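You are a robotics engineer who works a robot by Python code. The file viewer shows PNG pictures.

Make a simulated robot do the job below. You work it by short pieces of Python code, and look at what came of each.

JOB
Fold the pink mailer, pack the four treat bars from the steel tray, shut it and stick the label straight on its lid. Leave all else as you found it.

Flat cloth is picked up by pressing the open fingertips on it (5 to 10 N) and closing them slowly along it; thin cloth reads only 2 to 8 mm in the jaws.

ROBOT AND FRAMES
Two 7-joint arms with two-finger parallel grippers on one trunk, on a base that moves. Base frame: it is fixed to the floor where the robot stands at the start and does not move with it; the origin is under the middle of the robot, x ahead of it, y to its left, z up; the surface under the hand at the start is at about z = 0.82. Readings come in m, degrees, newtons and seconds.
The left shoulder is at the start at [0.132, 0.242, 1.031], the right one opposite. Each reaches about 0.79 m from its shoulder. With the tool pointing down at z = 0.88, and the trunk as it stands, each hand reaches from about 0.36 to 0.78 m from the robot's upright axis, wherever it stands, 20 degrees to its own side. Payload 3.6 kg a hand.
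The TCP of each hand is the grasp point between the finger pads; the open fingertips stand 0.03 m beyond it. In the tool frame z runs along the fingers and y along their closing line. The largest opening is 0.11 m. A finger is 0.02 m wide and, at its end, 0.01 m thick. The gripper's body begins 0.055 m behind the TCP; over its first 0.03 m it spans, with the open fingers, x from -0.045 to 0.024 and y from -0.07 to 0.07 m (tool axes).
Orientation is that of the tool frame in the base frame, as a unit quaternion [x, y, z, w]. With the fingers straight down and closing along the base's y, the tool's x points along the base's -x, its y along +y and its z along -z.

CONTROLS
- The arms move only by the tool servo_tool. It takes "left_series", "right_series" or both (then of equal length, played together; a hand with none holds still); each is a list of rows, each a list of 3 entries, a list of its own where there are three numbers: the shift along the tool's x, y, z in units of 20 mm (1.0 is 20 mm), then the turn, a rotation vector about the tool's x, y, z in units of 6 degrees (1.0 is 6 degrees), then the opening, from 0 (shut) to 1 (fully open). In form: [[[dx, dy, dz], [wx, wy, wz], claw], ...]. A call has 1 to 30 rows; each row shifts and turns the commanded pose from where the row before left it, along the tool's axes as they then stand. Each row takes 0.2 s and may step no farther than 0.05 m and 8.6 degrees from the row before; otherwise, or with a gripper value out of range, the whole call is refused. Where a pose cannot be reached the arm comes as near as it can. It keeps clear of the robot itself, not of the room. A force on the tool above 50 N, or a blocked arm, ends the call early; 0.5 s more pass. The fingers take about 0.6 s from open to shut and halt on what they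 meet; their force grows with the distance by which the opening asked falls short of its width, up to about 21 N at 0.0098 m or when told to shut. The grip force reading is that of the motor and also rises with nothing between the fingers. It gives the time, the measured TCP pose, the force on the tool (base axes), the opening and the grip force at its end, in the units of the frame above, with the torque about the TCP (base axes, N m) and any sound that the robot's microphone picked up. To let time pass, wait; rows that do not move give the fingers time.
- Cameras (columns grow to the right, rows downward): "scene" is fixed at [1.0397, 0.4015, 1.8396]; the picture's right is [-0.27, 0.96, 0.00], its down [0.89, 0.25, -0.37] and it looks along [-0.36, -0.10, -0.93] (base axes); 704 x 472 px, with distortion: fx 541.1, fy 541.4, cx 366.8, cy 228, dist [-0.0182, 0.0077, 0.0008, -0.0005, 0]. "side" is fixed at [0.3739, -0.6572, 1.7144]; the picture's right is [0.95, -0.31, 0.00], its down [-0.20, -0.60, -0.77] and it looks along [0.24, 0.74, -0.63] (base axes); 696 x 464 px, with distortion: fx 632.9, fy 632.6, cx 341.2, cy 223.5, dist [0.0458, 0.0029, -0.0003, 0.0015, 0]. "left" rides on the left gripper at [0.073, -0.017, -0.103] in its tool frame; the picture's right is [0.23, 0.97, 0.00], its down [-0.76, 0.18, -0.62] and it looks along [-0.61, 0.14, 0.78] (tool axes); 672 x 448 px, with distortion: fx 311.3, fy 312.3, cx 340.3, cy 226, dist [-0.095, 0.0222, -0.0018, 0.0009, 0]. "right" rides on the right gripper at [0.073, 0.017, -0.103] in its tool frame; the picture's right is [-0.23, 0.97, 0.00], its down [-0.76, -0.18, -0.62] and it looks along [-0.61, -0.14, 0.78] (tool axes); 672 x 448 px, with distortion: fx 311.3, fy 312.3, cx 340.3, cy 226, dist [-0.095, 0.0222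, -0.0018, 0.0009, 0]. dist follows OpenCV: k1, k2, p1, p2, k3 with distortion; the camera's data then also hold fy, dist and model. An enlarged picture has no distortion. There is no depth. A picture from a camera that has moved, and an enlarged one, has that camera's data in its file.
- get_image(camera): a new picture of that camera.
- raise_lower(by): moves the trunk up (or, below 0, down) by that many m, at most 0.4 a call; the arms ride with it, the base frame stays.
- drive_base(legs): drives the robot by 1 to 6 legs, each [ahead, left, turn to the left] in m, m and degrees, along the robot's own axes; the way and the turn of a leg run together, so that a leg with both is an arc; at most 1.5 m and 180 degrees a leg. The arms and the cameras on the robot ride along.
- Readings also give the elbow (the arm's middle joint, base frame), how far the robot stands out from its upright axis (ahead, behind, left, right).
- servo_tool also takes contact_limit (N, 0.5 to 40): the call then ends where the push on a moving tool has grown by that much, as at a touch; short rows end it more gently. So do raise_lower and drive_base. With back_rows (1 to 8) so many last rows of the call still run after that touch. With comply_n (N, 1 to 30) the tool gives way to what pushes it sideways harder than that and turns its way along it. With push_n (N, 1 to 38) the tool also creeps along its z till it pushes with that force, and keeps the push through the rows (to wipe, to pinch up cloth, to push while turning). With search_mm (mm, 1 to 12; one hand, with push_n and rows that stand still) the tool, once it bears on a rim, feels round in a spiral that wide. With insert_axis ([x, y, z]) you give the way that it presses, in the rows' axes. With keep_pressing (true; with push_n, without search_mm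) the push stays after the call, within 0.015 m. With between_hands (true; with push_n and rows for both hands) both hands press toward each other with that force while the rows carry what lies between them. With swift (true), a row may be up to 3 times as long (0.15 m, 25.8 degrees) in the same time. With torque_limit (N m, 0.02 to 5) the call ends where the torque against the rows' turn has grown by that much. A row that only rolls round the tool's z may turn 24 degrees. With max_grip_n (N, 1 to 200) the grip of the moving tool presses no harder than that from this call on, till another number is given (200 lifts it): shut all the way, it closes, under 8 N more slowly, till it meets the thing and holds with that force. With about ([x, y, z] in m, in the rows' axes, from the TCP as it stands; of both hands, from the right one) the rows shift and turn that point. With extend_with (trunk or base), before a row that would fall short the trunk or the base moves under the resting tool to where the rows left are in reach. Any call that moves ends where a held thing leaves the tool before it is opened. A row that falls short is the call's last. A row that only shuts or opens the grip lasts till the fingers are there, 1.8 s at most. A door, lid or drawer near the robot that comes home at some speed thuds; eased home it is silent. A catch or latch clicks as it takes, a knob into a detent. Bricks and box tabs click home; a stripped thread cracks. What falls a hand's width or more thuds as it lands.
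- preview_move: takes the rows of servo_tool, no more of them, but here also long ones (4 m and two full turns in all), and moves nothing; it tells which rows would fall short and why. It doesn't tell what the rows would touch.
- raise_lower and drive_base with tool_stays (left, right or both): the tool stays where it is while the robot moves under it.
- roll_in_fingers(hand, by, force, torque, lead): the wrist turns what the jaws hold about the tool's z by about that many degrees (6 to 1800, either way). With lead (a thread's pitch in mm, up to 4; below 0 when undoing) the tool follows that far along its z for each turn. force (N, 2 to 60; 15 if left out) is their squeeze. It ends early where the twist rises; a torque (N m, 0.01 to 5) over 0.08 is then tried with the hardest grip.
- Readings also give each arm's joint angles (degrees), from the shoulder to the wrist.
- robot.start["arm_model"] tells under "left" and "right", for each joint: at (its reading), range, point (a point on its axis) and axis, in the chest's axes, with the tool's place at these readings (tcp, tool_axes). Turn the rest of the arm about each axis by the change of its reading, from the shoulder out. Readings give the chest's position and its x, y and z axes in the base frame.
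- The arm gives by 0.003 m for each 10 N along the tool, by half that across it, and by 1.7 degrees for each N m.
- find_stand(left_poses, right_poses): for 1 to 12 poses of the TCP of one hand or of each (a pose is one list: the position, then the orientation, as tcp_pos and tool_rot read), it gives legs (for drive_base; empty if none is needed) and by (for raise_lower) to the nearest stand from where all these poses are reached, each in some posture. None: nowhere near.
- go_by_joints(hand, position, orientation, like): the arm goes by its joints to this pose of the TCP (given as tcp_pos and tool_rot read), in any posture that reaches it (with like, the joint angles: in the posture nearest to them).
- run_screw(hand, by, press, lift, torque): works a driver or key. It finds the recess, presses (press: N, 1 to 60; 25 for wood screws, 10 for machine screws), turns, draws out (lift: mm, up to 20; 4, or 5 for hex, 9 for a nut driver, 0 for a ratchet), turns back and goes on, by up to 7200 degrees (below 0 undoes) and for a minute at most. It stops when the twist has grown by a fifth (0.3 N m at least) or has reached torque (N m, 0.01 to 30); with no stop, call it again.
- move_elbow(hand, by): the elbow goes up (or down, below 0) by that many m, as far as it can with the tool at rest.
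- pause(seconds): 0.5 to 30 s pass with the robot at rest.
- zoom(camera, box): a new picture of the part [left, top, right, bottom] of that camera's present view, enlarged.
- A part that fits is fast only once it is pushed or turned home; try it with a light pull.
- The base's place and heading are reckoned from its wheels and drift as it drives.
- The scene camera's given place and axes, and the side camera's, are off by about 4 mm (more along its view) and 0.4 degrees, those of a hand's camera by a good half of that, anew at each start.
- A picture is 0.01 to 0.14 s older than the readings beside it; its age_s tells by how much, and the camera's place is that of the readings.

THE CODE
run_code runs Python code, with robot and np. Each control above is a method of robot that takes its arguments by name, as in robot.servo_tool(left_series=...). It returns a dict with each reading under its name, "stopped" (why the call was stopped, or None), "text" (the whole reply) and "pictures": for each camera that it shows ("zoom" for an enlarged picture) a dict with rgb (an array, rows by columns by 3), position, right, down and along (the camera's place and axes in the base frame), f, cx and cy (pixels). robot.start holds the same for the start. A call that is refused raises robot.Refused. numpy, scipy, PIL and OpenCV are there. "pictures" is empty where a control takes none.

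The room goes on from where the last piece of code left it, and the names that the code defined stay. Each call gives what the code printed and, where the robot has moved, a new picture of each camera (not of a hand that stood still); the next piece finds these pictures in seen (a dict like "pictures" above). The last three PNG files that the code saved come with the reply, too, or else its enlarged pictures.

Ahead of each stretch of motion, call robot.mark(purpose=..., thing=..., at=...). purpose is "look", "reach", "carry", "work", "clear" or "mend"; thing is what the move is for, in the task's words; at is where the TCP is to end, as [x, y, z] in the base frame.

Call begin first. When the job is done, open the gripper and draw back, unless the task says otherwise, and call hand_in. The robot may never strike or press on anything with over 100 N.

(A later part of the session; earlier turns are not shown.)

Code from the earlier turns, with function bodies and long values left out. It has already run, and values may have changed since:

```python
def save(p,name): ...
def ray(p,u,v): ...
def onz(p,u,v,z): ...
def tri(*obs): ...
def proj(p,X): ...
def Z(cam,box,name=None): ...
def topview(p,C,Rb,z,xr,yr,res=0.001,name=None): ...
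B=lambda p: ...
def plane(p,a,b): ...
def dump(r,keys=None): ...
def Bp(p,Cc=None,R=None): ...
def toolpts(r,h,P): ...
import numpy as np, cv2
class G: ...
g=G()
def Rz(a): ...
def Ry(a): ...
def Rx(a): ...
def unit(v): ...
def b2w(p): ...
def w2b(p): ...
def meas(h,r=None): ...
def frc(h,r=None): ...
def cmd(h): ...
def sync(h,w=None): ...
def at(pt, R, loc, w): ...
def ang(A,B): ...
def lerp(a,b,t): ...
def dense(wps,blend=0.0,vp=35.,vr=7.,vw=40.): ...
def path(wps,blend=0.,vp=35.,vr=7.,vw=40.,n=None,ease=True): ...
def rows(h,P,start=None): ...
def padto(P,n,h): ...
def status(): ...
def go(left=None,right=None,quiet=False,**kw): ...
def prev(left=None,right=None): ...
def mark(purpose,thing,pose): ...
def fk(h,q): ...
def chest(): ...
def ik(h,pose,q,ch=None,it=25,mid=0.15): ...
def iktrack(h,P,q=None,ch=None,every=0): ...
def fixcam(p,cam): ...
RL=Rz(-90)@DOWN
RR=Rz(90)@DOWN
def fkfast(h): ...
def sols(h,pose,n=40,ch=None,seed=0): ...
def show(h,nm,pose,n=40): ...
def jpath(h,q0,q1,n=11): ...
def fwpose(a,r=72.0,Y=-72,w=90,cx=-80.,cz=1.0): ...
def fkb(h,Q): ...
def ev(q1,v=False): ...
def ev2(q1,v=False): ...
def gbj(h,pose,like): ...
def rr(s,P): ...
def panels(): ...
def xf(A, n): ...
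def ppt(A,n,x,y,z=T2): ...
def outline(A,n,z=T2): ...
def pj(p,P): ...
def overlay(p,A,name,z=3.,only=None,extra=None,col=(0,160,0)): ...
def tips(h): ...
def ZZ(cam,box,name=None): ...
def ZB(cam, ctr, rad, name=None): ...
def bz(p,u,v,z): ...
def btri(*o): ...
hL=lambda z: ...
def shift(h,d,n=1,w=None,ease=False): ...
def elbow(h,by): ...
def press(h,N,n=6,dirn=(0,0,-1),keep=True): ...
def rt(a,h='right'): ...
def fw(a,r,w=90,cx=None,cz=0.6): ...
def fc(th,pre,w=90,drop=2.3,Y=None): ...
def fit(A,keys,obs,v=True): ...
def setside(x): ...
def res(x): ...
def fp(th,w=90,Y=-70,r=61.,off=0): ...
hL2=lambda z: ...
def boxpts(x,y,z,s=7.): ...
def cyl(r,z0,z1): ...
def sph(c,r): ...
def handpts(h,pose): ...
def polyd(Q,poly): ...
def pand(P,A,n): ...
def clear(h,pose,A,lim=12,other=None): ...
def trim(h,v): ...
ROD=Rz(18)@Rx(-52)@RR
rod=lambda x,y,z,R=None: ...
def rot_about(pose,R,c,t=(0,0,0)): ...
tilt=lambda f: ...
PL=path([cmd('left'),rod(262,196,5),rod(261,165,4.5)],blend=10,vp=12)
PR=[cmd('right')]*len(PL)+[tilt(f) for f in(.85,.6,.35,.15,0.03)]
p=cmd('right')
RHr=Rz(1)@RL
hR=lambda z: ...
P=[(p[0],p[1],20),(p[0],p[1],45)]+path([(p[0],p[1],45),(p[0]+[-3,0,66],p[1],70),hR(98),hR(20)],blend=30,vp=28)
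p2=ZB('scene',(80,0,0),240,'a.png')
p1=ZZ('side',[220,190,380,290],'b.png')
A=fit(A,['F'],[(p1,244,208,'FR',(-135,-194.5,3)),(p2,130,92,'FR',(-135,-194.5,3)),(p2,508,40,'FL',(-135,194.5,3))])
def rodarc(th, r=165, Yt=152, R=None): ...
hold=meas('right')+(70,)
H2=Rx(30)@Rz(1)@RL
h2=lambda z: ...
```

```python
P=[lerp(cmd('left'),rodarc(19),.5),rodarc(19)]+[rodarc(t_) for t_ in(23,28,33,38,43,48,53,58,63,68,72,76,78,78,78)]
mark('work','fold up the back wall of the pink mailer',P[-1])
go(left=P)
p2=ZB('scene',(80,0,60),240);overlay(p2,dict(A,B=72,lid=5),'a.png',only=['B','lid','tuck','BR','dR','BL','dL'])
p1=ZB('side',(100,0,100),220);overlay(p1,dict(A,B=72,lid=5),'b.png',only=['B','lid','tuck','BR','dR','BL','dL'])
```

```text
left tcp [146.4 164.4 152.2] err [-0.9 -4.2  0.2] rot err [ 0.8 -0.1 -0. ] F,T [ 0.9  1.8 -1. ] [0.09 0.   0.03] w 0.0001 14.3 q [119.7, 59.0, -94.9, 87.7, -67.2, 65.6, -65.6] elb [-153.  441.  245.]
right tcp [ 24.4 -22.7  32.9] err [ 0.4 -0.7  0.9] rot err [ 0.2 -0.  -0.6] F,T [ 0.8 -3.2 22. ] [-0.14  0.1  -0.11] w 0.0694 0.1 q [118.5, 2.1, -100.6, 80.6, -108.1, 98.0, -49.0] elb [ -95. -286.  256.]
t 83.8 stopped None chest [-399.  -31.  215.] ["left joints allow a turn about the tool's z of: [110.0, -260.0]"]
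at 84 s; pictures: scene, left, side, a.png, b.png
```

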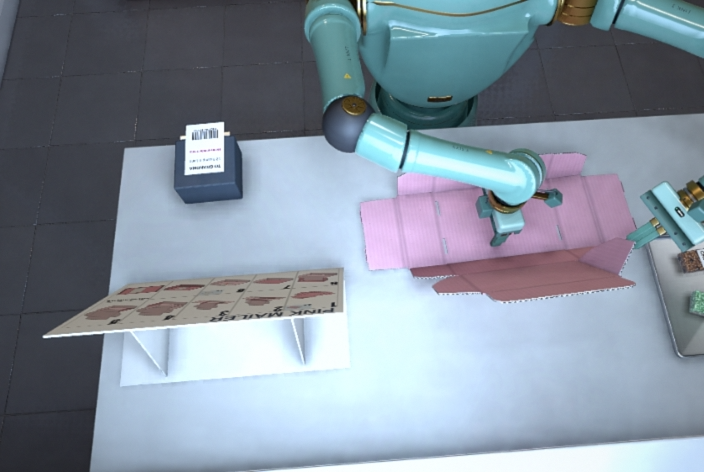

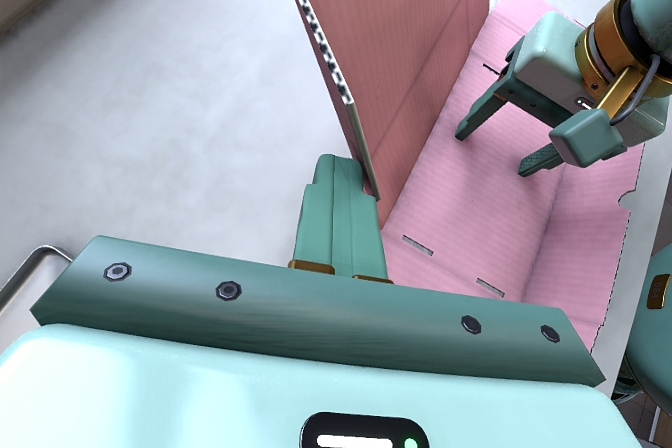

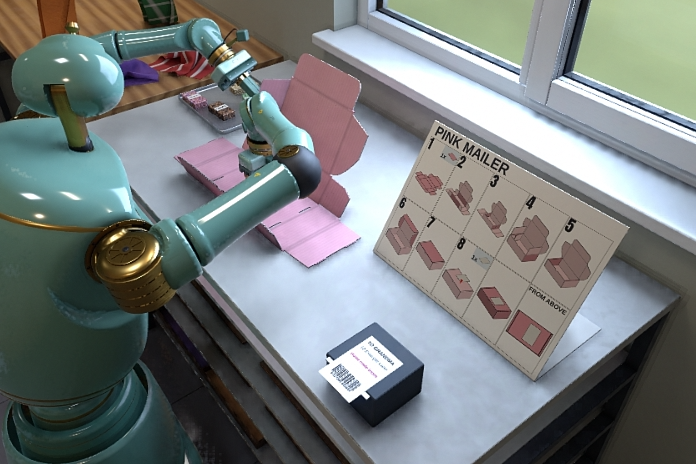

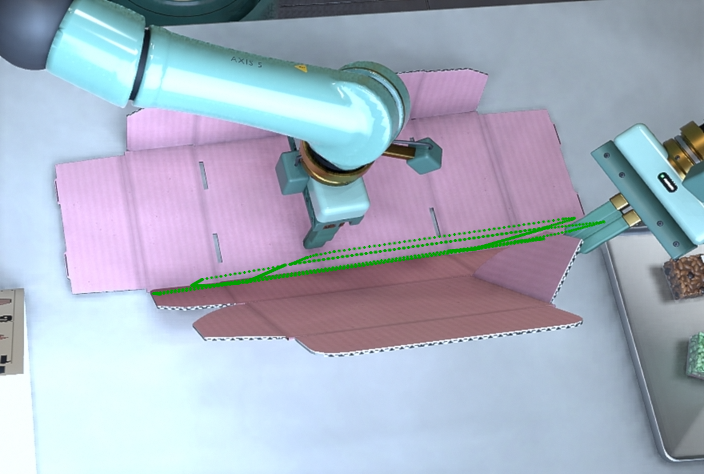

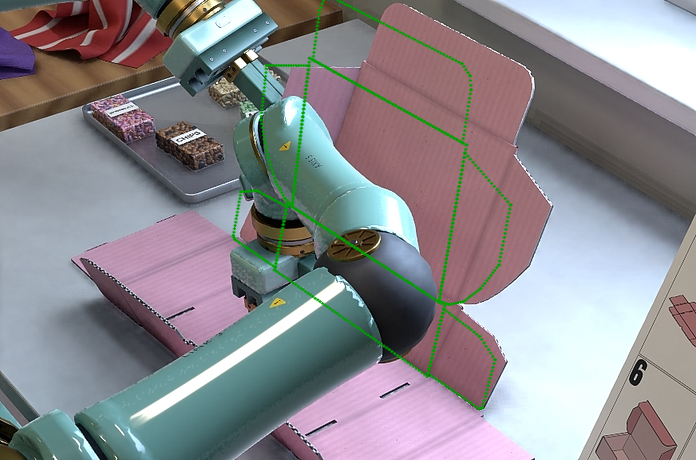

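```python
pl=seen['left']
A=fit(A,['x','y','yaw'],[(p2,56,165,'iR',(-73.3,-274,3)),(p2,73,294,'iR',(73.3,-274,3)),(p2,546,109,'iL',(-73.3,274,3))])
A=fit(dict(A,B=60,lid=3,dL=40),['B','lid','dL'],[(p1,552,207,'dR',(277.5,-176,3)),(p1,508,362,'BR',(135,-194.5,3)),(p1,515,150,'lid',(307,-112,3)),(p1,363,61,'lid',(307,112,3)),(p2,199,337,'dR',(277.5,-176,1.5)),(p2,158,305,'BR',(135,-194.5,1.5)),(p1,315,67,'dL',(277.5,176,3)),(p2,580,243,'dL',(277.5,176,1.5)),(pl,349,101,'dL',(277.5,176,1.5)),(pl,378,198,'dL',(220.5,176,1.5))])
overlay(pl,A,'a.png',z=1.5,only=['B','lid','tuck','dL','base','BL']);overlay(p1,A,'b.png',only=['B','lid','tuck','BR','dR','BL','dL'])
print(ppt(A,'dL',277.5,176).round(0),ppt(A,'dL',220.5,176).round(0),tips('left').round(0))
```

```text
{'x': 11.9, 'y': -2.7, 'yaw': -1.9} res mm [-0.6  0.3 -0.3 -0.1  0.8 -0.4]
{'B': 56.4, 'lid': 2.7, 'dL': 48.7} res mm [  2.9   1.5  -3.   -0.1   4.5   0.1   4.4   2.8   5.2   7.6   0.    1.5 -18.9   0.    2.    1.3   0.5   1.4   3.1   1.3]
[160. 147. 194.] [131. 148. 145.] [[156. 136. 141.]
 [156. 136. 141.]
 [152. 148. 126.]
 [152. 148. 126.]]
at 84 s; pictures: a.png, b.png
```

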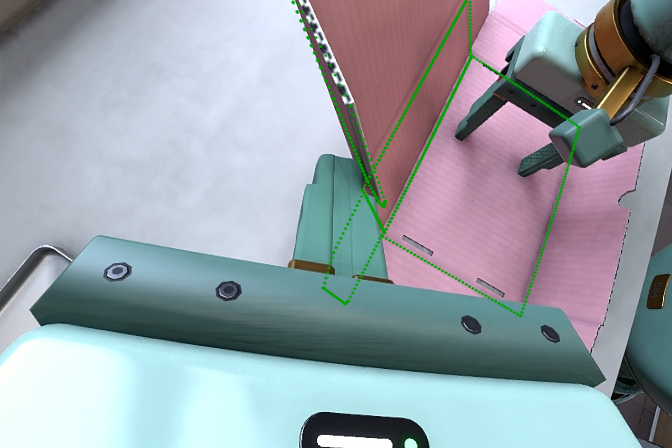

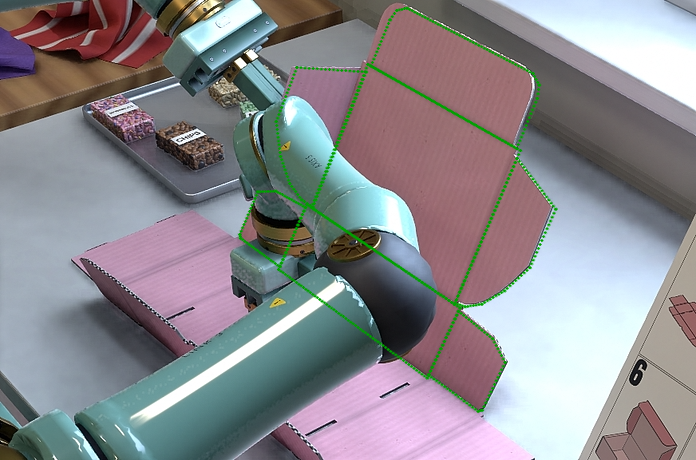

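```python
trim('left',(-0.5,-2,0))
def rodlid(Bang,lid=6,r=196,Yt=96,R=None,gap=0):
    R=ROD2 if R is None else R;AA=dict(A,B=Bang,lid=lid);Rl,tl=xf(AA,'lid')
    ps=rod(0,0,0,R);H=handpts('left',ps);P=np.vstack([H['f+'],H['f-']]);P=P[(P-ps[0])@R[:,2]>18]
    n=-Rl[:,2];k=(P@n).min();m=P[P@n<k+2].mean(0)
    c=Rl@np.array([80+r,Yt,-gap])+tl
    return (ps[0]+c-m,R,0)
for yaw,lean in((8,55),(0,58),(5,62)):
    ROD2=Rz(yaw)@Rx(-lean)@RR;print(yaw,lean)
    for b,l in((35,0),(45,2),(57,5),(70,7),(85,7),(110,7),(135,7)):
        ps=rodlid(b,l);q,e,a_,J=ik('left',ps,g.last['left_joint angles'],it=30)
        print('  ',b,(ps[0]+ROD2@[-10,0,30]).round(0),clear('left',ps,dict(A,B=b,lid=l,dL=22),14),q.round(0),round(e,1))
```

```text
8 55
   35 [266.  91.  92.] {'f+:lid': -1.5, 'f+:dL': -1.5, 'f-:lid': -1.0, 'f-:tuck': 10.5, 'f-:dL': -1.4, 'body:dL': 1.2} [ 111.   17.  -95.   13.  -61.  100. -115.] 0.2
   45 [241.  92. 122.] {'f+:lid': -1.4, 'f+:dL': -1.4, 'f-:lid': -0.6, 'f-:tuck': 13.0, 'f-:dL': -1.2, 'body:dL': 2.6} [114.  31. -93.  43. -60.  86. -97.] 0.0
   57 [204.  92. 151.] {'f+:lid': -1.5, 'f+:dL': -1.5, 'f-:lid': 2.5, 'f-:dL': 1.9, 'body:dL': 4.3} [118.  40. -92.  61. -61.  80. -86.] 0.0
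   70 [160.  92. 175.] {'f+:lid': -1.5, 'f+:tuck': 10.6, 'f+:dL': -1.5, 'f-:lid': 5.2, 'f-:tuck': 11.5, 'f-:dL': 5.1, 'body:dL': 8.9} [121.  48. -92.  77. -62.  75. -76.] 0.0
   85 [110.  91. 190.] {'f+:lid': -1.5, 'f+:tuck': 3.1, 'f+:dL': -1.5, 'f-:lid': 9.9, 'f-:tuck': 12.4, 'f-:dL': 9.9} [124.  55. -91.  91. -63.  71. -66.] 0.0
   110 [ 27.  92. 178.] {'f+:lid': -0.9, 'f+:tuck': 6.8, 'f+:dL': 0.6, 'f-:lid': 10.1, 'f-:dL': 12.6} [125.  67. -91. 113. -65.  63. -54.] 0.0
   135 [-42.  96. 129.] {'f+:lid': -0.8, 'f+:dL': 6.1, 'f-:lid': 6.7, 'f-:dL': 12.1} [122.  78. -93. 131. -69.  54. -48.] 0.0
0 58
   35 [267.  88.  92.] {'f+:lid': -1.3, 'f+:dL': -1.5, 'f-:lid': -0.9, 'f-:tuck': 9.1, 'f-:dL': -1.1, 'body:dL': 0.9} [ 111.   20.  -95.   19.  -58.  101. -119.] 23.5
   45 [242.  89. 121.] {'f+:lid': -1.4, 'f+:dL': -1.5, 'f-:lid': 1.1, 'f-:tuck': 12.4, 'f-:dL': 0.5, 'body:dL': 2.1} [ 113.   17.  -97.   11.  -62.  112. -124.] 1.2
   57 [205.  92. 151.] {'f+:lid': -1.5, 'f+:dL': -1.5, 'f-:lid': 5.1, 'f-:dL': 5.1, 'body:dL': 6.4} [ 116.   35.  -92.   49.  -59.   93. -102.] 0.0
   70 [160.  93. 173.] {'f+:lid': -1.5, 'f+:dL': -1.5, 'f-:lid': 8.3, 'f-:dL': 8.3, 'body:dL': 10.6} [119.  45. -91.  68. -58.  85. -91.] 0.0
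   85 [110.  92. 186.] {'f+:lid': -1.1, 'f+:tuck': 8.9, 'f+:dL': -1.4, 'f-:lid': 11.9, 'f-:dL': 11.9} [121.  53. -90.  84. -58.  78. -81.] 0.0
   110 [ 27.  91. 178.] {'f+:lid': -1.1, 'f+:tuck': 9.0, 'f+:dL': 3.3, 'f-:lid': 10.0} [121.  65. -89. 108. -58.  68. -69.] 0.0
   135 [-42.  95. 129.] {'f+:lid': -1.2, 'f+:dL': 5.8, 'f-:lid': 6.5, 'f-:dL': 12.5} [118.  76. -91. 126. -59.  59. -64.] 0.0
5 62
   35 [267.  85.  90.] {'f+:lid': -1.2, 'f+:dL': -1.4, 'f-:lid': -0.7, 'f-:tuck': 11.2, 'f-:dL': -1.4, 'body:dL': -0.9} [ 108.   21.  -92.   19.  -55.   97. -116.] 9.6
   45 [242.  86. 120.] {'f+:lid': -1.5, 'f+:dL': -1.5, 'f-:lid': 1.3, 'f-:dL': 0.6, 'body:dL': 0.1} [ 111.   29.  -90.   36.  -56.   90. -106.] 0.0
   57 [205.  89. 149.] {'f+:lid': -1.3, 'f+:dL': -1.5, 'f-:lid': 4.8, 'f-:dL': 4.8, 'body:dL': 1.5} [114.  40. -89.  58. -55.  81. -94.] 0.0
   70 [160.  89. 171.] {'f+:lid': -1.4, 'f+:dL': -1.5, 'f-:lid': 7.4, 'f-:dL': 7.4, 'body:dL': 2.6} [116.  49. -89.  75. -55.  74. -84.] 0.0
   85 [110.  89. 187.] {'f+:lid': -1.5, 'f+:tuck': 8.3, 'f+:dL': -1.5, 'f-:lid': 10.6, 'f-:dL': 10.6, 'body:dL': 11.4} [118.  57. -88.  90. -56.  69. -75.] 0.0
   110 [ 27.  90. 177.] {'f+:lid': -0.9, 'f+:tuck': 7.7, 'f+:dL': 0.5, 'f-:lid': 10.1, 'f-:dL': 12.5} [119.  69. -88. 112. -56.  60. -64.] 0.0
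   135 [-42.  94. 129.] {'f+:lid': -1.0, 'f+:dL': 4.9, 'f-:lid': 6.6, 'f-:dL': 11.6} [116.  80. -91. 129. -58.  50. -61.] 0.0
at 84 s; pictures: none, as the robot has not moved
```

```python
ROD2=Rz(6)@Rx(-56)@RR
w1=rodlid(57,4,r=185,Yt=116);w2=rodlid(58,5,r=190,Yt=99)
P=path([cmd('left'),w1,w2],blend=8,vp=14,ease=False)
for x in P: print((x[0]+x[1]@[-10,0,30]).round(0),clear('left',x,A,10))
P+=[rodlid(b,7,r=190,Yt=99) for b in(61,66,71,76,80,83,83)]
print(clear('right',hold,dict(A,B=83,lid=8),20))
mark('work','fold up the back wall of the pink mailer',P[-1])
go(left=P)
AA=dict(A,B=83,lid=7,dL=25)
p2=ZB('scene',(80,0,100),240);overlay(p2,AA,'a.png',only=['B','lid','tuck','BR','dR','BL','dL'])
p1=ZB('side',(100,0,130),220);overlay(p1,AA,'b.png',only=['B','lid','tuck','BR','dR','BL','dL'])
```

```text
[163. 142. 129.] {'f+:dL': -1.2, 'f-:dL': 7.7}
[173. 134. 132.] {'f+:dL': -1.1, 'f-:dL': 6.5}
[183. 126. 135.] {'f+:lid': 10.0, 'f+:dL': -1.3, 'f-:lid': 9.8, 'f-:dL': 5.4}
[194. 118. 138.] {'f+:lid': 1.1, 'f+:dL': -1.5, 'f-:lid': 4.4, 'f-:dL': 4.4}
[201. 107. 142.] {'f+:lid': -1.2, 'f+:dL': -1.4, 'f-:lid': 3.4, 'f-:dL': 3.4}
[199.  95. 148.] {'f+:lid': -1.4, 'f+:dL': -1.5, 'f-:lid': -1.2, 'f-:dL': -1.5}
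{'f+:base': -0.1, 'f+:B': 17.7, 'f+:table': 2.9, 'f-:base': -0.2, 'f-:table': 2.8, 'body:lid': 16.0}
left tcp [114.5 111.8 204.4] err [ 0.1 -2.3 -1.7] rot err [1.  0.2 0.1] F,T [-0.1 -0.4 -0.2] [-0.02 -0.    0.02] w 0.0001 14.7 q [121.9, 54.1, -90.9, 87.7, -62.1, 72.8, -71.3] elb [-138.  424.  259.]
right tcp [ 24.3 -22.6  32.9] err [ 0.3 -0.6  0.9] rot err [ 0.2 -0.  -0.6] F,T [ 1.7 -2.4 20.4] [-0.09  0.11 -0.13] w 0.0694 0.1 q [118.3, 2.0, -100.7, 80.4, -108.1, 97.8, -49.1] elb [ -95. -282.  260.]
t 87.5 stopped None chest [-401.  -32.  216.] ["left joints allow a turn about the tool's z of: [100.0, -270.0]"]
at 87 s; pictures: scene, left, side, a.png, b.png
```

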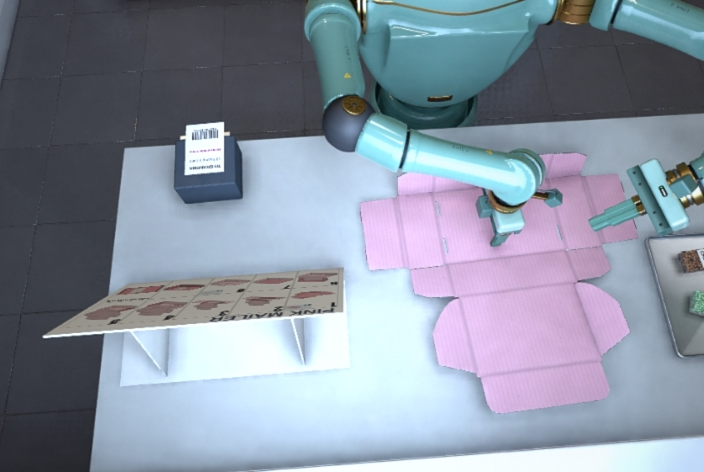

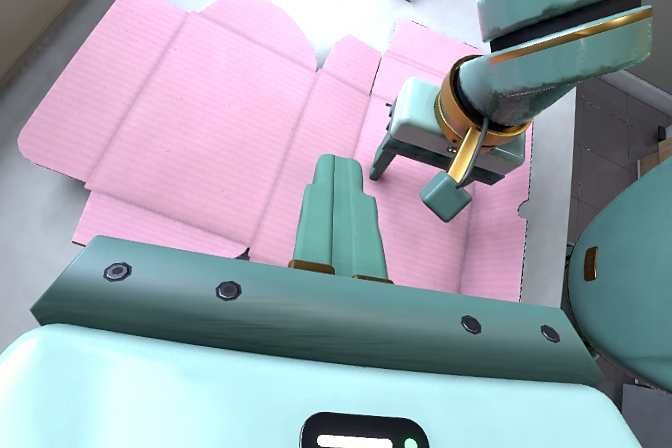

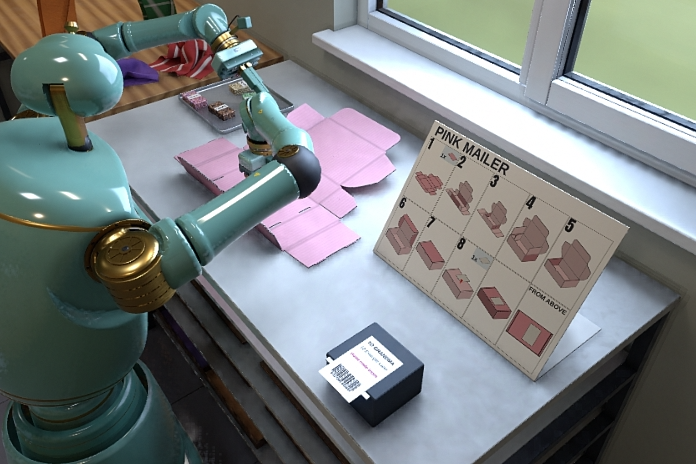

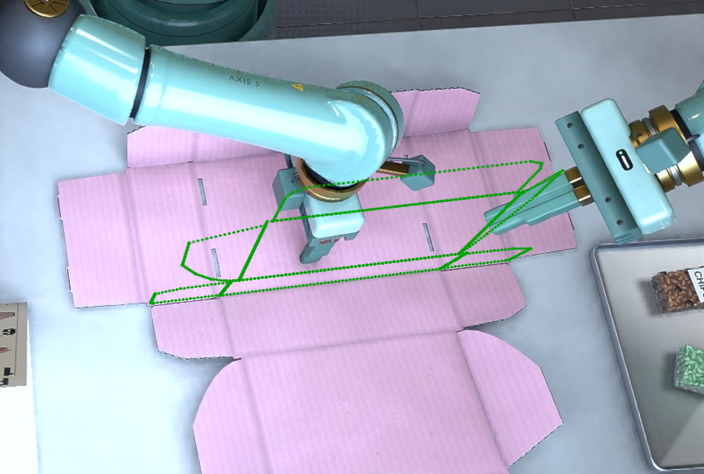

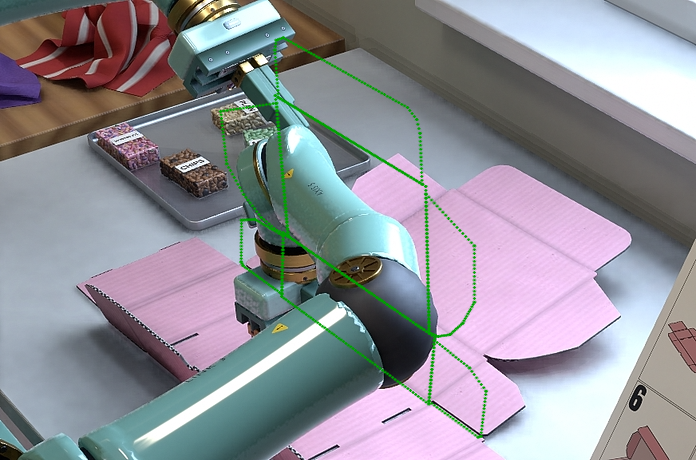

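```python
pl=seen['left'];p3=ZB('scene',(230,20,40),190,'c.png')
A=fit(dict(A,B=15,lid=0,dL=40),['B','lid','dL'],[(p1,619,317,'dR',(277.5,-176,3)),(p1,525,405,'BR',(135,-194.5,3)),(p1,594,275,'lid',(307,-112,3)),(p1,399,153,'dL',(277.5,176,3)),(p2,158,351,'BR',(135,-194.5,3)),(p2,194,423,'dR',(220.5,-176,3)),(p2,563,426,'dL',(277.5,176,3)),(p2,543,369,'dL',(220.5,176,3)),(pl,73,242,'dL',(277.5,176,3)),(pl,85,186,'lid',(307,112,3))])
overlay(pl,A,'a.png');overlay(p1,A,'b.png');overlay(p3,A,'c.png')
for n,f in(('dL',(277.5,176)),('dL',(220.5,176)),('lid',(307,112)),('lid',(153.3,112)),('tuck',(360,105)),('BL',(135,194))): print(n,ppt(A,n,*f,0).round(0))
```

```text
{'B': 16.1, 'lid': -6.8, 'dL': 40.1} res mm [ 0.2 -0.5 -1.  -1.5  1.1 -0.7 -2.2  0.6  1.  -2.5 -1.5  2.   1.  -3.7 -1.5 -3.   4.6  0.7  6.8  2. ]
dL [284. 150.  81.]
dL [227. 152.  72.]
lid [318.  99.  45.]
lid [166. 104.  20.]
tuck [370.  90.  54.]
BL [152. 187.  15.]
at 87 s; pictures: a.png, b.png, c.png
```

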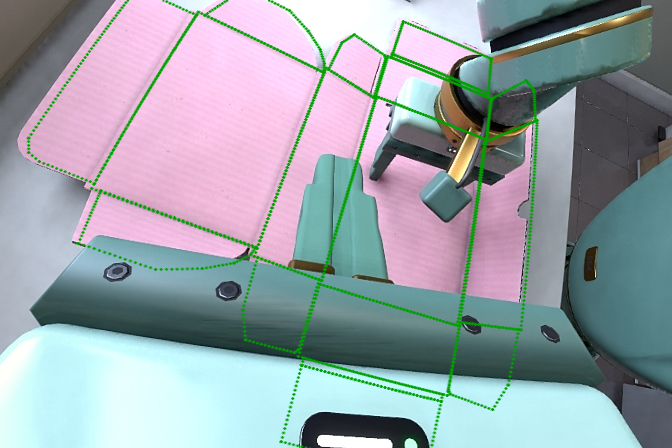

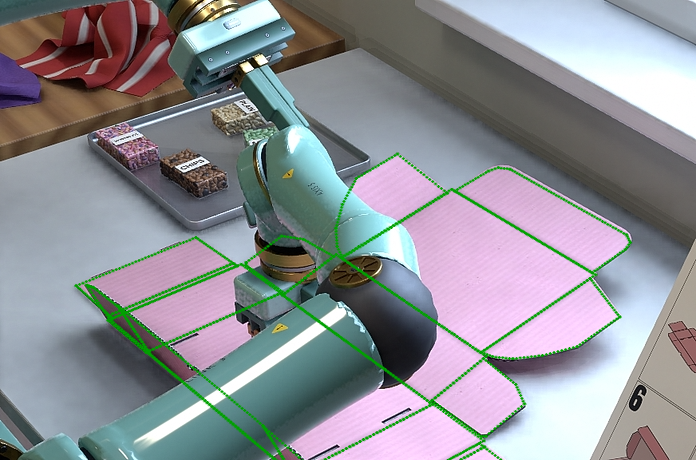

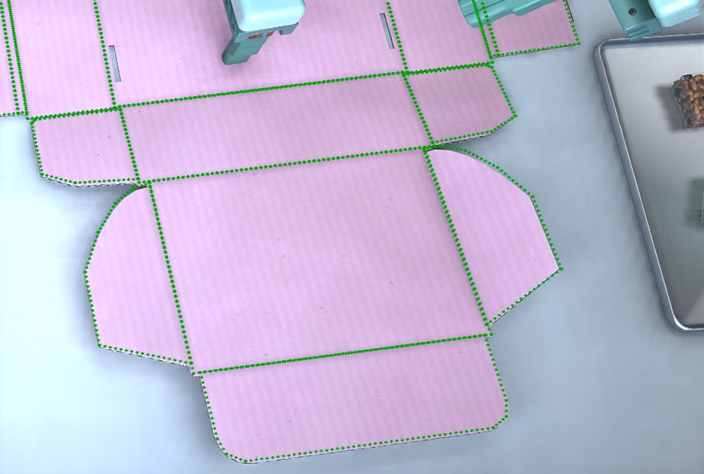

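```python
trim('left',(0,-1.5,-1))
def rodlid(Bang,lid,R,r=182,Yt=76,gap=0):
    AA=dict(A,B=Bang,lid=lid);Rl,tl=xf(AA,'lid')
    ps=rod(0,0,0,R);H=handpts('left',ps);P=(np.vstack([H['f+'],H['f-']])-ps[0]-R@[0,0,30])@Rl   # lid axes, from tip centre
    m=P[:,1]+Yt<112;k=P[m,2].max();mm=P[m&(P[:,2]>k-2)].mean(0)
    c=Rl@np.array([80+r-mm[0],Yt,-gap-k])+tl
    return (c-R@[0,0,30],R,0)
def Rrod(b):
    lean=np.interp(b,[16,20,32],[60,62,82]);yaw=np.interp(b,[16,35,65],[24,22,2]);return Rz(yaw)@Rx(-lean)@RR
lidang=lambda b:np.interp(b,[16,22,40,57],[-6.8,-4,1,5])
arcB=lambda b:rodlid(b,lidang(b),Rrod(b),Yt=np.interp(b,[16,26],[84,76]))
H2=Rx(47)@Rz(-1.9)@RL
h2=lambda z:at((-12,-178,z),H2,(-10,0,30),60)
q=np.array(g.last['left_joint angles'])
for b in(16,20,26,32,45,57,70,90,110,125,135):
    ps=arcB(b);q,e,a_,J=ik('left',ps,q,it=30);AA=dict(A,B=b,lid=lidang(b))
    print(b,(ps[0]+ps[1]@[0,0,30]).round(0),clear('left',ps,AA,10),q.round(0),round(e,1),J[3].round(0),{k:v for k,v in clear('right',h2(3),AA,14,ps).items() if 'table' not in k and 'oR' not in k})
```

```text
16 [304.  72.   4.] {'f+:lid': 0.0, 'f+:dL': -0.6, 'f+:table': -4.5, 'f-:lid': 5.8, 'f-:dL': 5.8, 'f-:table': -4.5, 'body:dL': -1.5, 'body:table': 7.6} [ 98.  23. -86.  29. -53.  65. -97.] 0.0 [-59. 273. 159.] {'f+:sR': 13.5}
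20 [298.  69.  21.] {'f+:lid': -0.7, 'f+:dL': -1.4, 'f-:lid': 5.9, 'f-:dL': 5.9, 'body:dL': -1.4} [ 98.  26. -85.  36. -52.  62. -94.] 0.0 [-63. 291. 162.] {'f+:sR': 13.5}
26 [293.  64.  50.] {'f+:lid': -0.8, 'f+:dL': -1.2, 'f-:lid': 7.5, 'f-:dL': 7.5, 'body:dL': -1.4} [ 95.  30. -78.  42. -46.  59. -98.] 0.0 [-71. 311. 150.] {'f+:sR': 13.5}
32 [282.  64.  78.] {'f+:lid': -0.5, 'f+:dL': -0.7, 'f-:lid': 9.2, 'f-:dL': 9.2, 'body:dL': -1.5} [  90.   33.  -71.   48.  -40.   58. -103.] 0.0 [-82. 329. 134.] {'f+:sR': 13.5}
45 [248.  66. 116.] {'f+:lid': -0.3, 'f+:dL': -0.5, 'body:dL': -1.0} [  94.   38.  -73.   55.  -41.   64. -101.] 0.0 [-89. 352. 153.] {'f+:sR': 13.5}
57 [209.  67. 144.] {'f+:lid': -0.4, 'f+:dL': -0.4, 'body:dL': -1.1} [  96.   41.  -74.   60.  -43.   71. -102.] 0.0 [-96. 368. 166.] {'f+:sR': 13.5}
70 [168.  68. 162.] {'f+:lid': 0.0, 'f+:dL': 0.3, 'body:dL': -0.8} [  97.   46.  -73.   69.  -42.   74. -100.] 0.0 [-109.  390.  172.] {'f+:sR': 13.5}
90 [106.  70. 178.] {'f+:lid': 0.0, 'f+:dL': 0.5, 'body:dL': 0.2} [ 95.  57. -72.  90. -39.  63. -92.] 0.0 [-149.  435.  176.] {'f+:sR': 13.5}
110 [ 44.  72. 173.] {'f+:lid': -0.0, 'f+:dL': 0.7, 'body:dL': -0.9} [ 92.  67. -71. 107. -36.  54. -88.] 0.0 [-190.  468.  177.] {'f+:sR': 13.5}
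125 [  2.  74. 151.] {'f+:lid': -0.0, 'f+:dL': 1.0, 'body:dL': 5.0} [ 87.  73. -70. 116. -33.  48. -90.] 0.0 [-221.  485.  175.] {'f+:sR': 13.5}
135 [-25.  75. 133.] {'f+:lid': -0.0, 'f+:dL': 1.1, 'f-:lid': 9.3} [ 82.  76. -70. 122. -30.  45. -94.] 0.0 [-240.  494.  176.] {'f+:BR': 8.4, 'f+:sR': 13.5}
at 87 s; pictures: none, as the robot has not moved
```

```python
def Rrod(b):
    lean=np.interp(b,[16,20,34],[58,61,82]);yaw=np.interp(b,[16,35,62],[20,19,2]);return Rz(yaw)@Rx(-lean)@RR
arcB=lambda b,gap=0:rodlid(b,lidang(b),Rrod(b),r=172,Yt=np.interp(b,[16,20,30,50],[101,92,82,78]),gap=gap)
q=np.array(g.last['left_joint angles'])
for b in(16,18,20,26,32,45,57,70,90,110,135):
    ps=arcB(b);q,e,a_,J=ik('left',ps,q,it=30);AA=dict(A,B=b,lid=lidang(b));Bd=handpts('left',ps)['body']
    need=next((d for d in range(40,100,5) if pand(Bd,dict(AA,dL=d),'dL').min()>1 and pand(Bd,dict(AA,dL=d+4),'dL').min()>1),None)
    print(b,(ps[0]+ps[1]@[0,0,30]).round(0),clear('left',ps,AA,6),'flap needs',need,q.round(0),round(e,1))
s0=arcB(16);dz=s0[1][:,2]
ins=(s0[0]+[0,3,0],s0[1],0);ins=(ins[0]+[0,0,4.5-min(v[:,2].min() for v in handpts('left',ins).values())],ins[1],0)
out=(ins[0]+[-14,72,4],ins[1],0)
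PL=path([cmd('left'),(out[0]+[-50,22,120],lerp(cmd('left'),out,.6)[1],0),(out[0]+[0,12,45],out[1],0),out,ins],blend=25,vp=30)
for x in PL: print((x[0]+x[1]@[0,0,30]).round(0),clear('left',x,A,9))
iktrack('left',PL+[arcB(b) for b in range(18,136,4)],every=5)
```

```text
16 [278.  90.  15.] {'f+:lid': -0.3, 'f+:dL': -1.4, 'f-:lid': 3.4, 'f-:dL': 3.3, 'body:dL': -1.2} flap needs 70 [100.  30. -89.  40. -54.  66. -94.] 0.0
18 [281.  85.  19.] {'f+:lid': -0.3, 'f+:dL': -1.4, 'f-:lid': 5.1, 'f-:dL': 5.1, 'body:dL': -1.2} flap needs 70 [100.  29. -88.  38. -53.  67. -96.] 0.0
20 [280.  80.  25.] {'f+:lid': -0.7, 'f+:dL': -1.4, 'f-:lid': 5.3, 'f-:dL': 5.3, 'body:dL': -1.3} flap needs 75 [ 99.  30. -87.  40. -52.  66. -96.] 0.0
26 [277.  75.  48.] {'f+:lid': 0.0, 'f+:dL': -0.7, 'body:dL': -1.2} flap needs 70 [  96.   32.  -81.   43.  -47.   64. -100.] 0.0
32 [269.  70.  72.] {'f+:lid': -1.1, 'f+:dL': -1.2, 'body:dL': -1.3} flap needs 70 [  92.   35.  -74.   49.  -41.   62. -103.] 0.0
45 [239.  69. 109.] {'f+:lid': 0.0, 'f+:dL': -0.1, 'body:dL': -1.5} flap needs 65 [  94.   38.  -74.   54.  -41.   68. -105.] 0.0
57 [202.  69. 134.] {'f+:lid': -0.0, 'f+:dL': 0.0, 'body:dL': -1.3} flap needs 55 [  96.   41.  -75.   59.  -42.   75. -105.] 0.0
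70 [165.  70. 154.] {'f+:lid': -0.1, 'f+:dL': -0.1, 'body:dL': -1.5} flap needs 50 [  96.   47.  -74.   70.  -42.   73. -102.] 0.0
90 [106.  72. 170.] {'f+:lid': 0.0, 'f+:dL': 0.0, 'body:dL': -0.8} flap needs 45 [ 95.  57. -73.  90. -39.  63. -93.] 0.0
110 [ 48.  74. 164.] {'f+:lid': -0.0, 'f+:dL': 0.0, 'body:dL': -0.8} flap needs 45 [ 91.  66. -72. 105. -36.  54. -90.] 0.0
135 [-18.  76. 127.] {'f+:lid': -0.0, 'f+:dL': 0.3} flap needs 40 [ 82.  76. -71. 120. -30.  46. -96.] 0.0
[128.  99. 182.] {}
[147. 119. 172.] {}
[167. 140. 161.] {}
[187. 160. 150.] {}
[207. 178. 138.] {}
[226. 183. 116.] {}
[243. 180.  92.] {}
[259. 177.  66.] {}
[264. 170.  38.] {}
[267. 151.  17.] {}
[272. 122.  15.] {'f+:table': 6.1, 'f-:table': 6.1}
[276. 101.  13.] {'f+:lid': 6.9, 'f+:dL': 5.9, 'f+:table': 5.0, 'f-:table': 5.0, 'body:dL': -1.3}
[278.  93.  13.] {'f+:lid': 2.4, 'f+:dL': 1.0, 'f+:table': 4.5, 'f-:lid': 6.7, 'f-:dL': 6.7, 'f-:table': 4.5, 'body:dL': -1.3}
   0 [120.  55. -91.  85. -61.  73. -75.] 0.0 0.0 elb [-140.  425.  253.]
   5 [111.  48. -91.  56. -58.  80. -94.] 0.0 0.0 elb [-112.  397.  223.]
   10 [100.  34. -89.  41. -54.  68. -97.] 0.0 0.0 elb [-76. 332. 170.]
   15 [  96.   32.  -81.   43.  -47.   64. -100.] 0.0 0.0 elb [-74. 322. 156.]
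   20 [  94.   38.  -74.   54.  -41.   68. -105.] 0.0 0.0 elb [-90. 354. 153.]
   25 [  97.   44.  -75.   65.  -42.   75. -104.] 0.0 0.0 elb [-104.  383.  169.]
   30 [ 96.  55. -73.  86. -39.  64. -95.] 0.0 0.0 elb [-142.  429.  175.]
   35 [ 93.  65. -72. 103. -36.  56. -91.] 0.0 0.0 elb [-181.  462.  177.]
   40 [ 87.  72. -72. 115. -32.  48. -93.] 0.0 0.0 elb [-219.  484.  174.]
left ik worst 0.0 min margin 24.3 q [ 84.  75. -72. 120. -30.  46. -96.] elbow [-234.  492.  175.]
at 87 s; pictures: none, as the robot has not moved
```

```python
def best(b,r,yaws,leans,q):
    out=[]
    for yaw in yaws:
        for lean in leans:
            R=Rz(yaw)@Rx(-lean)@RR;AA=dict(A,B=b,lid=lidang(b))
            for Yt in range(70,112,3):
                ps=rodlid(b,lidang(b),R,r=r,Yt=Yt);H=handpts('left',ps)
                if min(H['f+'][:,2].min(),H['f-'][:,2].min())<3: continue
                if min(pand(H['body'],dict(AA,dL=d),'dL').min() for d in(36,42))<3: continue
                c=clear('left',ps,AA,5)
                if any(k.startswith(('body','cam')) and 'dL' not in k for k in c): continue
                Rl,tl=xf(AA,'lid');ov=112-((np.vstack([H['f+'],H['f-']])-tl)@Rl)[:,1].min()
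                qq,e,a_,J=ik('left',ps,q,it=25)
                if e<1 and qq[3]>22: out.append((round(ov),yaw,lean,Yt,round(qq[3])))
                break
    return sorted(out)[::-1][:4]
q=np.array([100,30,-89,40,-54,66,-94.])
for b,r in((16,140),(16,160),(24,150),(32,155),(45,160),(57,170),(70,180)): print(b,r,best(b,r,(0,5,10,15),(58,66,74,84),q))
```

```text
16 140 [(15, 10, 66, 103, 40), (14, 15, 58, 106, 52), (13, 15, 66, 106, 51), (13, 10, 58, 106, 42)]
16 160 [(13, 15, 66, 106, 39), (11, 15, 58, 109, 40)]
24 150 [(17, 10, 74, 100, 36), (15, 15, 74, 103, 49), (14, 5, 66, 103, 23), (13, 15, 66, 106, 51)]
32 155 [(21, 10, 84, 94, 40), (19, 15, 84, 97, 51), (17, 10, 74, 100, 43), (16, 5, 74, 100, 29)]
45 160 [(25, 0, 84, 88, 33), (23, 5, 84, 91, 46), (18, 10, 84, 97, 55), (18, 0, 74, 97, 36)]
57 170 [(25, 0, 84, 88, 52), (20, 5, 84, 94, 61), (19, 5, 74, 97, 62), (18, 10, 84, 97, 68)]
70 180 [(25, 0, 84, 88, 68), (23, 5, 84, 91, 74), (21, 0, 74, 94, 68), (19, 5, 74, 97, 74)]
at 87 s; pictures: none, as the robot has not moved
```

```python
def fork(b,lid,d,r,psi,w=16,Yt=113,side=-1):
    AA=dict(A,B=b,lid=lid,dL=d);Rf,tf=xf(AA,'dL');s,c=np.sin(np.radians(psi)),np.cos(np.radians(psi))
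    R=Rf@np.array([[c,s,0],[0,0,1],[s,-c,0]]).T
    return at(Rf@np.array([80+r,Yt,0. if side else 1.5])+tf,R,(0,side*w/2,30),w),AA
def forkB(b):
    return fork(b,lidang(b),np.interp(b,[16,30,75,135],[40,38,10,0]),np.interp(b,[16,40,110],[165,165,176]),np.interp(b,[16,35,75,135],[17,15,-3,-14]),Yt=np.interp(b,[16,40,80],[115,112,102]))
q=np.array([100,30,-89,40,-54,66,-4.])
for b in(16,20,26,32,45,57,70,90,110,125,135,140):
    ps,AA=forkB(b);q,e,a_,J=ik('left',ps,q,it=30)
    print(b,(ps[0]+ps[1]@[0,0,30]).round(0),clear('left',ps,AA,10),q.round(0),round(e,1),J[3].round(0))
e0=fork(16.1,-6.8,39,165,17,w=34,Yt=197,side=0)[0];e1=fork(16.1,-6.8,39,165,17,w=34,Yt=122,side=0)[0]
e0=(e1[0]-e1[1][:,2]*74,e1[1],34)
PL=path([cmd('left'),(e0[0]-e0[1][:,2]*15+[-15,0,25],e0[1],34),e0,e1],blend=20,vp=30)
for x in PL: print((x[0]+x[1]@[0,0,30]).round(0),clear('left',x,A,11,hold))
iktrack('left',PL+[forkB(b)[0] for b in range(18,136,4)],every=6)
sync('right',70);p,R,w=cmd('right');trim('right',(0,0.6,-6.5))
PR=path([cmd('right'),(p+[0,0,28],R,70),(h2(45)[0],H2,60),h2(8),h2(3)],blend=20,vp=30)
for x in PR: print((x[0]+x[1]@[0,0,30]).round(0),clear('right',x,A,10))
iktrack('right',PR,every=3)
```

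```text
16 [255.  99.  43.] {'f-:lid': 1.5, 'f-:dL': 1.5} [104.  42. -91.  63. -61.  53.  -6.] 0.0 [-93. 369. 190.]
20 [251.  99.  57.] {'f-:lid': 1.5, 'f-:dL': 1.5} [103.  45. -89.  69. -61.  47.  -6.] 0.0 [-102.  383.  189.]
26 [243.  99.  75.] {'f-:lid': 1.5, 'f-:dL': 1.5} [102.  49. -86.  77. -61.  40.  -7.] 0.0 [-115.  401.  186.]
32 [233.  99.  92.] {'f-:lid': 1.5, 'f-:dL': 1.5} [ 99.  52. -82.  82. -59.  35. -12.] 0.0 [-128.  415.  178.]
45 [206.  99. 125.] {'f-:lid': 1.5, 'f-:dL': 1.5} [ 88.  55. -68.  86. -49.  38. -37.] 0.0 [-146.  427.  151.]
57 [176.  98. 148.] {'f-:lid': 1.5, 'f-:dL': 1.5} [ 82.  55. -59.  87. -45.  48. -58.] 0.0 [-155.  432.  137.]
70 [141.  96. 165.] {'f-:lid': 1.7, 'f-:dL': 1.5} [ 81.  56. -56.  88. -46.  59. -74.] 0.0 [-158.  434.  136.]
90 [ 81.  96. 174.] {'f-:lid': 1.5, 'f-:dL': 1.5, 'body:dL': 7.4} [ 76.  62. -51.  99. -46.  59. -90.] 0.0 [-187.  458.  138.]
110 [ 22.  99. 161.] {'f-:lid': 1.5, 'f-:dL': 1.5, 'body:dL': 7.1} [  66.   71.  -44.  114.  -43.   53. -108.] 0.0 [-232.  485.  144.]
125 [-18. 100. 136.] {'f-:lid': 1.5, 'f-:dL': 1.5, 'body:dL': 6.9} [  54.   78.  -39.  123.  -38.   45. -127.] 0.0 [-267.  501.  157.]
135 [-39. 101. 114.] {'f-:lid': 1.5, 'f-:dL': 1.5, 'body:dL': 6.5} [  45.   83.  -36.  129.  -32.   39. -144.] 0.0 [-287.  509.  171.]
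140 [-49. 101. 102.] {'f-:lid': 1.5, 'f-:dL': 1.5, 'body:FL': 1.2, 'body:dL': 6.5} [  33.   84.  -29.  130.  -28.   37. -154.] 0.0 [-296.  511.  171.]
[121.  92. 185.] {}
[129.  99. 179.] {}
[137. 106. 174.] {}
[144. 113. 168.] {}
[152. 120. 162.] {}
[160. 128. 156.] {}
[167. 135. 150.] {}
[175. 143. 144.] {}
[183. 150. 138.] {}
[190. 158. 132.] {}
[198. 165. 125.] {}
[208. 172. 115.] {}
[223. 168.  93.] {}
[235. 152.  74.] {}
[245. 130.  58.] {}
[253. 115.  47.] {}
[256. 109.  43.] {}
   0 [121.  55. -91.  87. -61.  72. -70.] 0.0 0.0 elb [-141.  426.  254.]
   6 [118.  57. -95.  83. -56.  63. -38.] 0.0 0.0 elb [-149.  436.  241.]
   12 [ 115.   53. -100.   72.  -52.   57.  -10.] 0.0 0.0 elb [-132.  421.  228.]
   18 [108.  46. -98.  72. -51.  41. -10.] 0.0 0.0 elb [-106.  389.  206.]
   24 [ 92.  56. -74.  86. -41.  37. -43.] 0.0 0.0 elb [-146.  430.  163.]
   30 [ 86.  57. -63.  88. -40.  57. -77.] 0.0 0.0 elb [-158.  438.  150.]
   36 [ 80.  66. -57. 102. -40.  56. -97.] 0.0 0.0 elb [-196.  467.  153.]
   42 [  68.   77.  -51.  119.  -36.   47. -121.] 0.0 0.0 elb [-250.  497.  164.]
left ik worst 0.0 min margin 15.9 q [  57.   84.  -49.  128.  -29.   39. -145.] elbow [-284.  509.  180.]
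[ 24. -22.  11.] {'f+:base': 8.4, 'f-:base': 8.3}
[ 21. -34.  31.] {}
[ 17. -54.  34.] {}
[ 12. -74.  36.] {}
[  7. -94.  39.] {}
[   2. -114.   42.] {}
[  -3. -134.   45.] {}
[  -8. -155.   49.] {}
[ -12. -171.   38.] {}
[ -12. -171.   18.] {'f+:oR': 7.2, 'f-:oR': 8.9}
[ -12. -171.   10.] {'f+:oR': -1.0, 'f+:table': 2.0, 'f-:oR': 0.8, 'f-:table': 3.8}
   0 [ 119.    2. -100.   80. -108.   99.  -50.] 0.0 0.0 elb [ -97. -284.  264.]
   3 [ 114.   23.  -91.   97. -104.   89.  -48.] 0.0 0.0 elb [-118. -395.  242.]
   6 [103.  44. -81. 107. -94.  78. -56.] 0.0 0.0 elb [-178. -490.  194.]
   9 [ 92.  54. -77. 108. -84.  70. -68.] 0.0 0.0 elb [-226. -526.  158.]
right ik worst 0.0 min margin 24.9 q [ 91.  54. -77. 108. -84.  69. -69.] elbow [-227. -526.  155.]
at 87 s; pictures: none, as the robot has not moved
```

```python
H2=Rz(-1.9)@Rx(47)@RL
mark('mend','lid of the pink mailer, to fold up the back wall',e1)
elbow('right',0.09)
PR=path([cmd('right'),(p+[0,0,28],R,70),(h2(45)[0],H2,60),h2(9),h2(4.5)],blend=20,vp=30,n=len(PL))
iktrack('right',PR);prev(PL,PR)
go(PL,PR)
p3=ZB('scene',(230,130,60),90,'c.png')
```

```text
right ik worst 0.0 min margin 16.4 q [ 119.   53. -113.  109.  -59.   50.  -75.] elbow [-219. -524.  239.]
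preview: every row is in reach
left tcp [246.6 134.4  59.1] err [ 1.7  2.6 -0.2] rot err [ 0.8  0.1 -0.1] F,T [ 0.2  0.5 -1.4] [-0.01  0.    0.  ] w 0.0337 0.1 q [108.9, 42.2, -100.0, 62.7, -49.8, 51.4, -11.3] elb [-91. 374. 208.]
right tcp [ -12.2 -194.5   31. ] err [ 0.3 -1.4 -1.3] rot err [0.1 0.  0.5] F,T [ 0.5 -0.2  4.1] [ 0.08 -0.    0.03] w 0.0607 0.1 q [122.2, 52.3, -116.9, 109.5, -55.5, 48.3, -77.8] elb [-214. -522.  250.]
t 93.7 stopped None chest [-399.  -31.  216.] ["left joints allow a turn about the tool's z of: [160.0, -210.0]", "right joints allow a turn about the tool's z of: [270.0, -100.0]"]
at 94 s; pictures: scene, right, left, side, c.png
```

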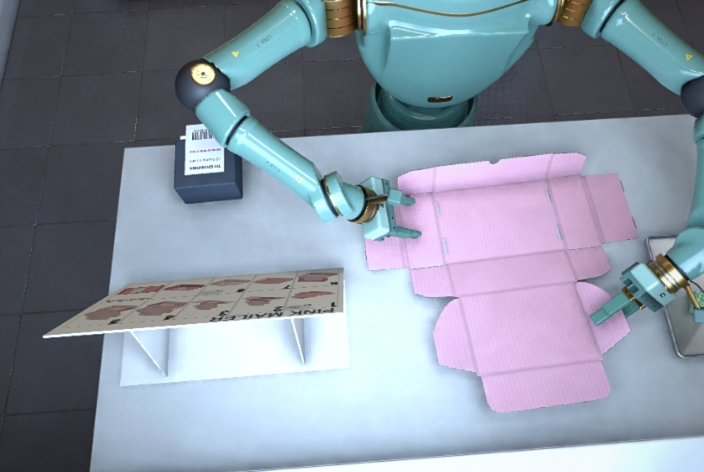

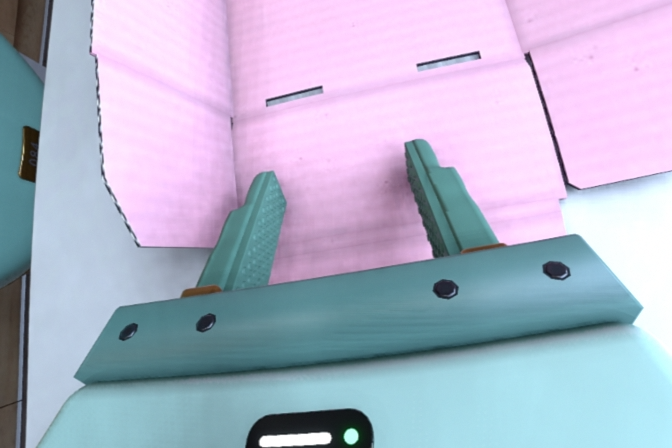

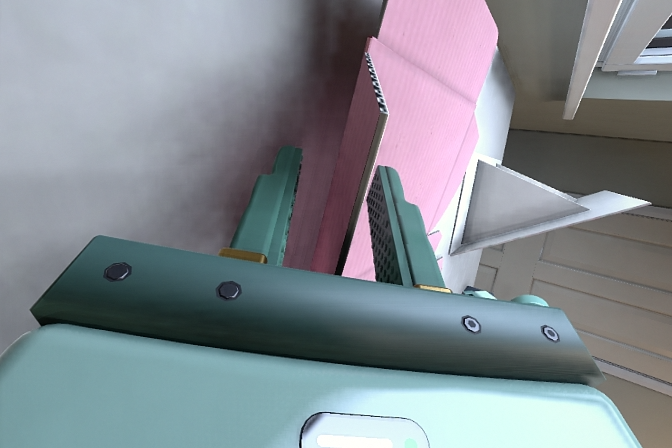

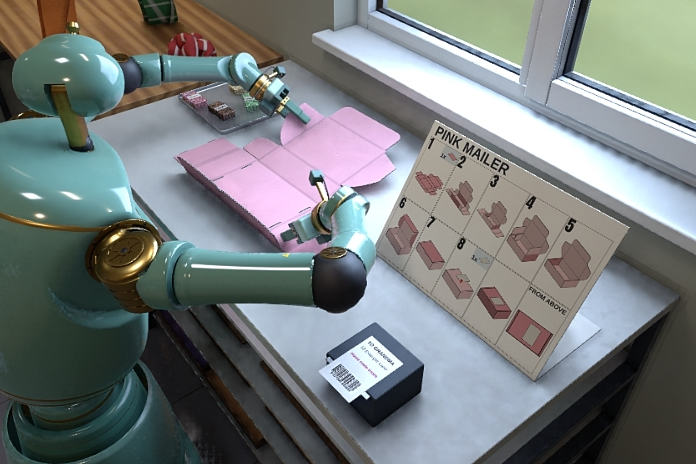

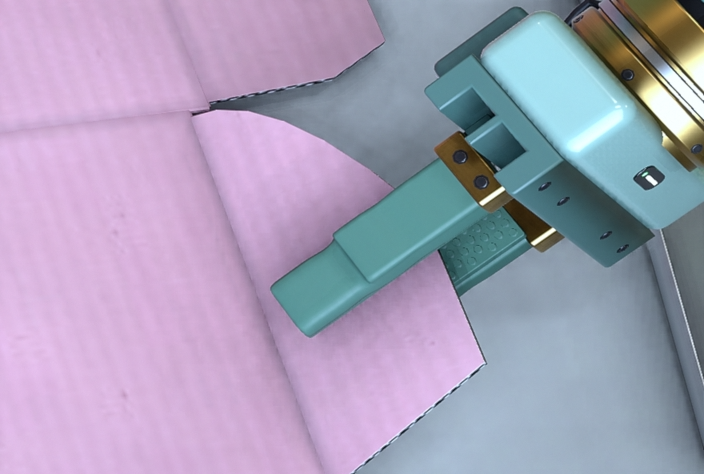

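```python
mark('work','side panel of the pink mailer, to hold it down',h2(3))
press('right',22,n=5)
trim('left',(1,1.5,0))
bs=[16,18,21,25,29,33,38,43,48,53,58,63,68,73,78,83,87,90,90]
P=[lerp(cmd('left'),forkB(16)[0],.5)]+[forkB(b)[0] for b in bs]
print(max(ang(a[1],b[1]) for a,b in zip(P,P[1:])))
mark('work','fold up the back wall of the pink mailer',P[-1])
go(left=P)
AA=forkB(90)[1]
p2=ZB('scene',(80,0,100),240);overlay(p2,AA,'a.png',only=['B','lid','tuck','BR','dR','BL','dL','iL'])
p1=ZB('side',(100,0,130),220);overlay(p1,AA,'b.png',only=['B','lid','tuck','BR','dR','BL','dL','iL'])
```

```text
left tcp [245.5 135.5  60.8] err [0.7 3.8 1.5] rot err [ 0.7  0.1 -0.2] F,T [1.  0.2 0.1] [-0.01 -0.03  0.02] w 0.0337 0.1 q [108.8, 42.2, -100.0, 62.6, -49.8, 51.4, -11.4] elb [-93. 372. 204.]
right tcp [ -12.6 -194.2   30.9] err [-0.1 -1.  -1.4] rot err [ 0.8 -0.1  0.6] F,T [-0.1 -0.3 20.6] [ 0.33  0.09 -0.02] w 0.0607 0.1 q [121.3, 52.5, -116.4, 109.1, -54.9, 48.3, -78.7] elb [-213. -527.  244.]
t 94.8 stopped None chest [-400.  -31.  215.] ["right joints allow a turn about the tool's z of: [280.0, -100.0]"]
6.449957838697987
left tcp [ 78.2 124.9 177.7] err [-0.1 -1.1  1.5] rot err [0.5 0.2 0.3] F,T [ 1.6  2.  -1.9] [ 0.02 -0.05  0.11] w 0.0167 2.1 q [83.1, 64.6, -59.5, 100.0, -40.2, 56.8, -92.7] elb [-187.  464.  156.]
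right tcp [ -12.4 -194.7   30.4] err [ 0.1 -1.6 -1.9] rot err [ 1.  -0.3  0.4] F,T [-0.4 -0.1 23.8] [ 0.32  0.1  -0.03] w 0.0607 0.0 q [121.2, 52.6, -116.3, 109.2, -54.9, 48.3, -78.8] elb [-219. -524.  246.]
t 99.0 stopped None chest [-400.  -31.  216.] ["left joints allow a turn about the tool's z of: [90.0, -310.0]"]
at 99 s; pictures: scene, left, side, a.png, b.png
```

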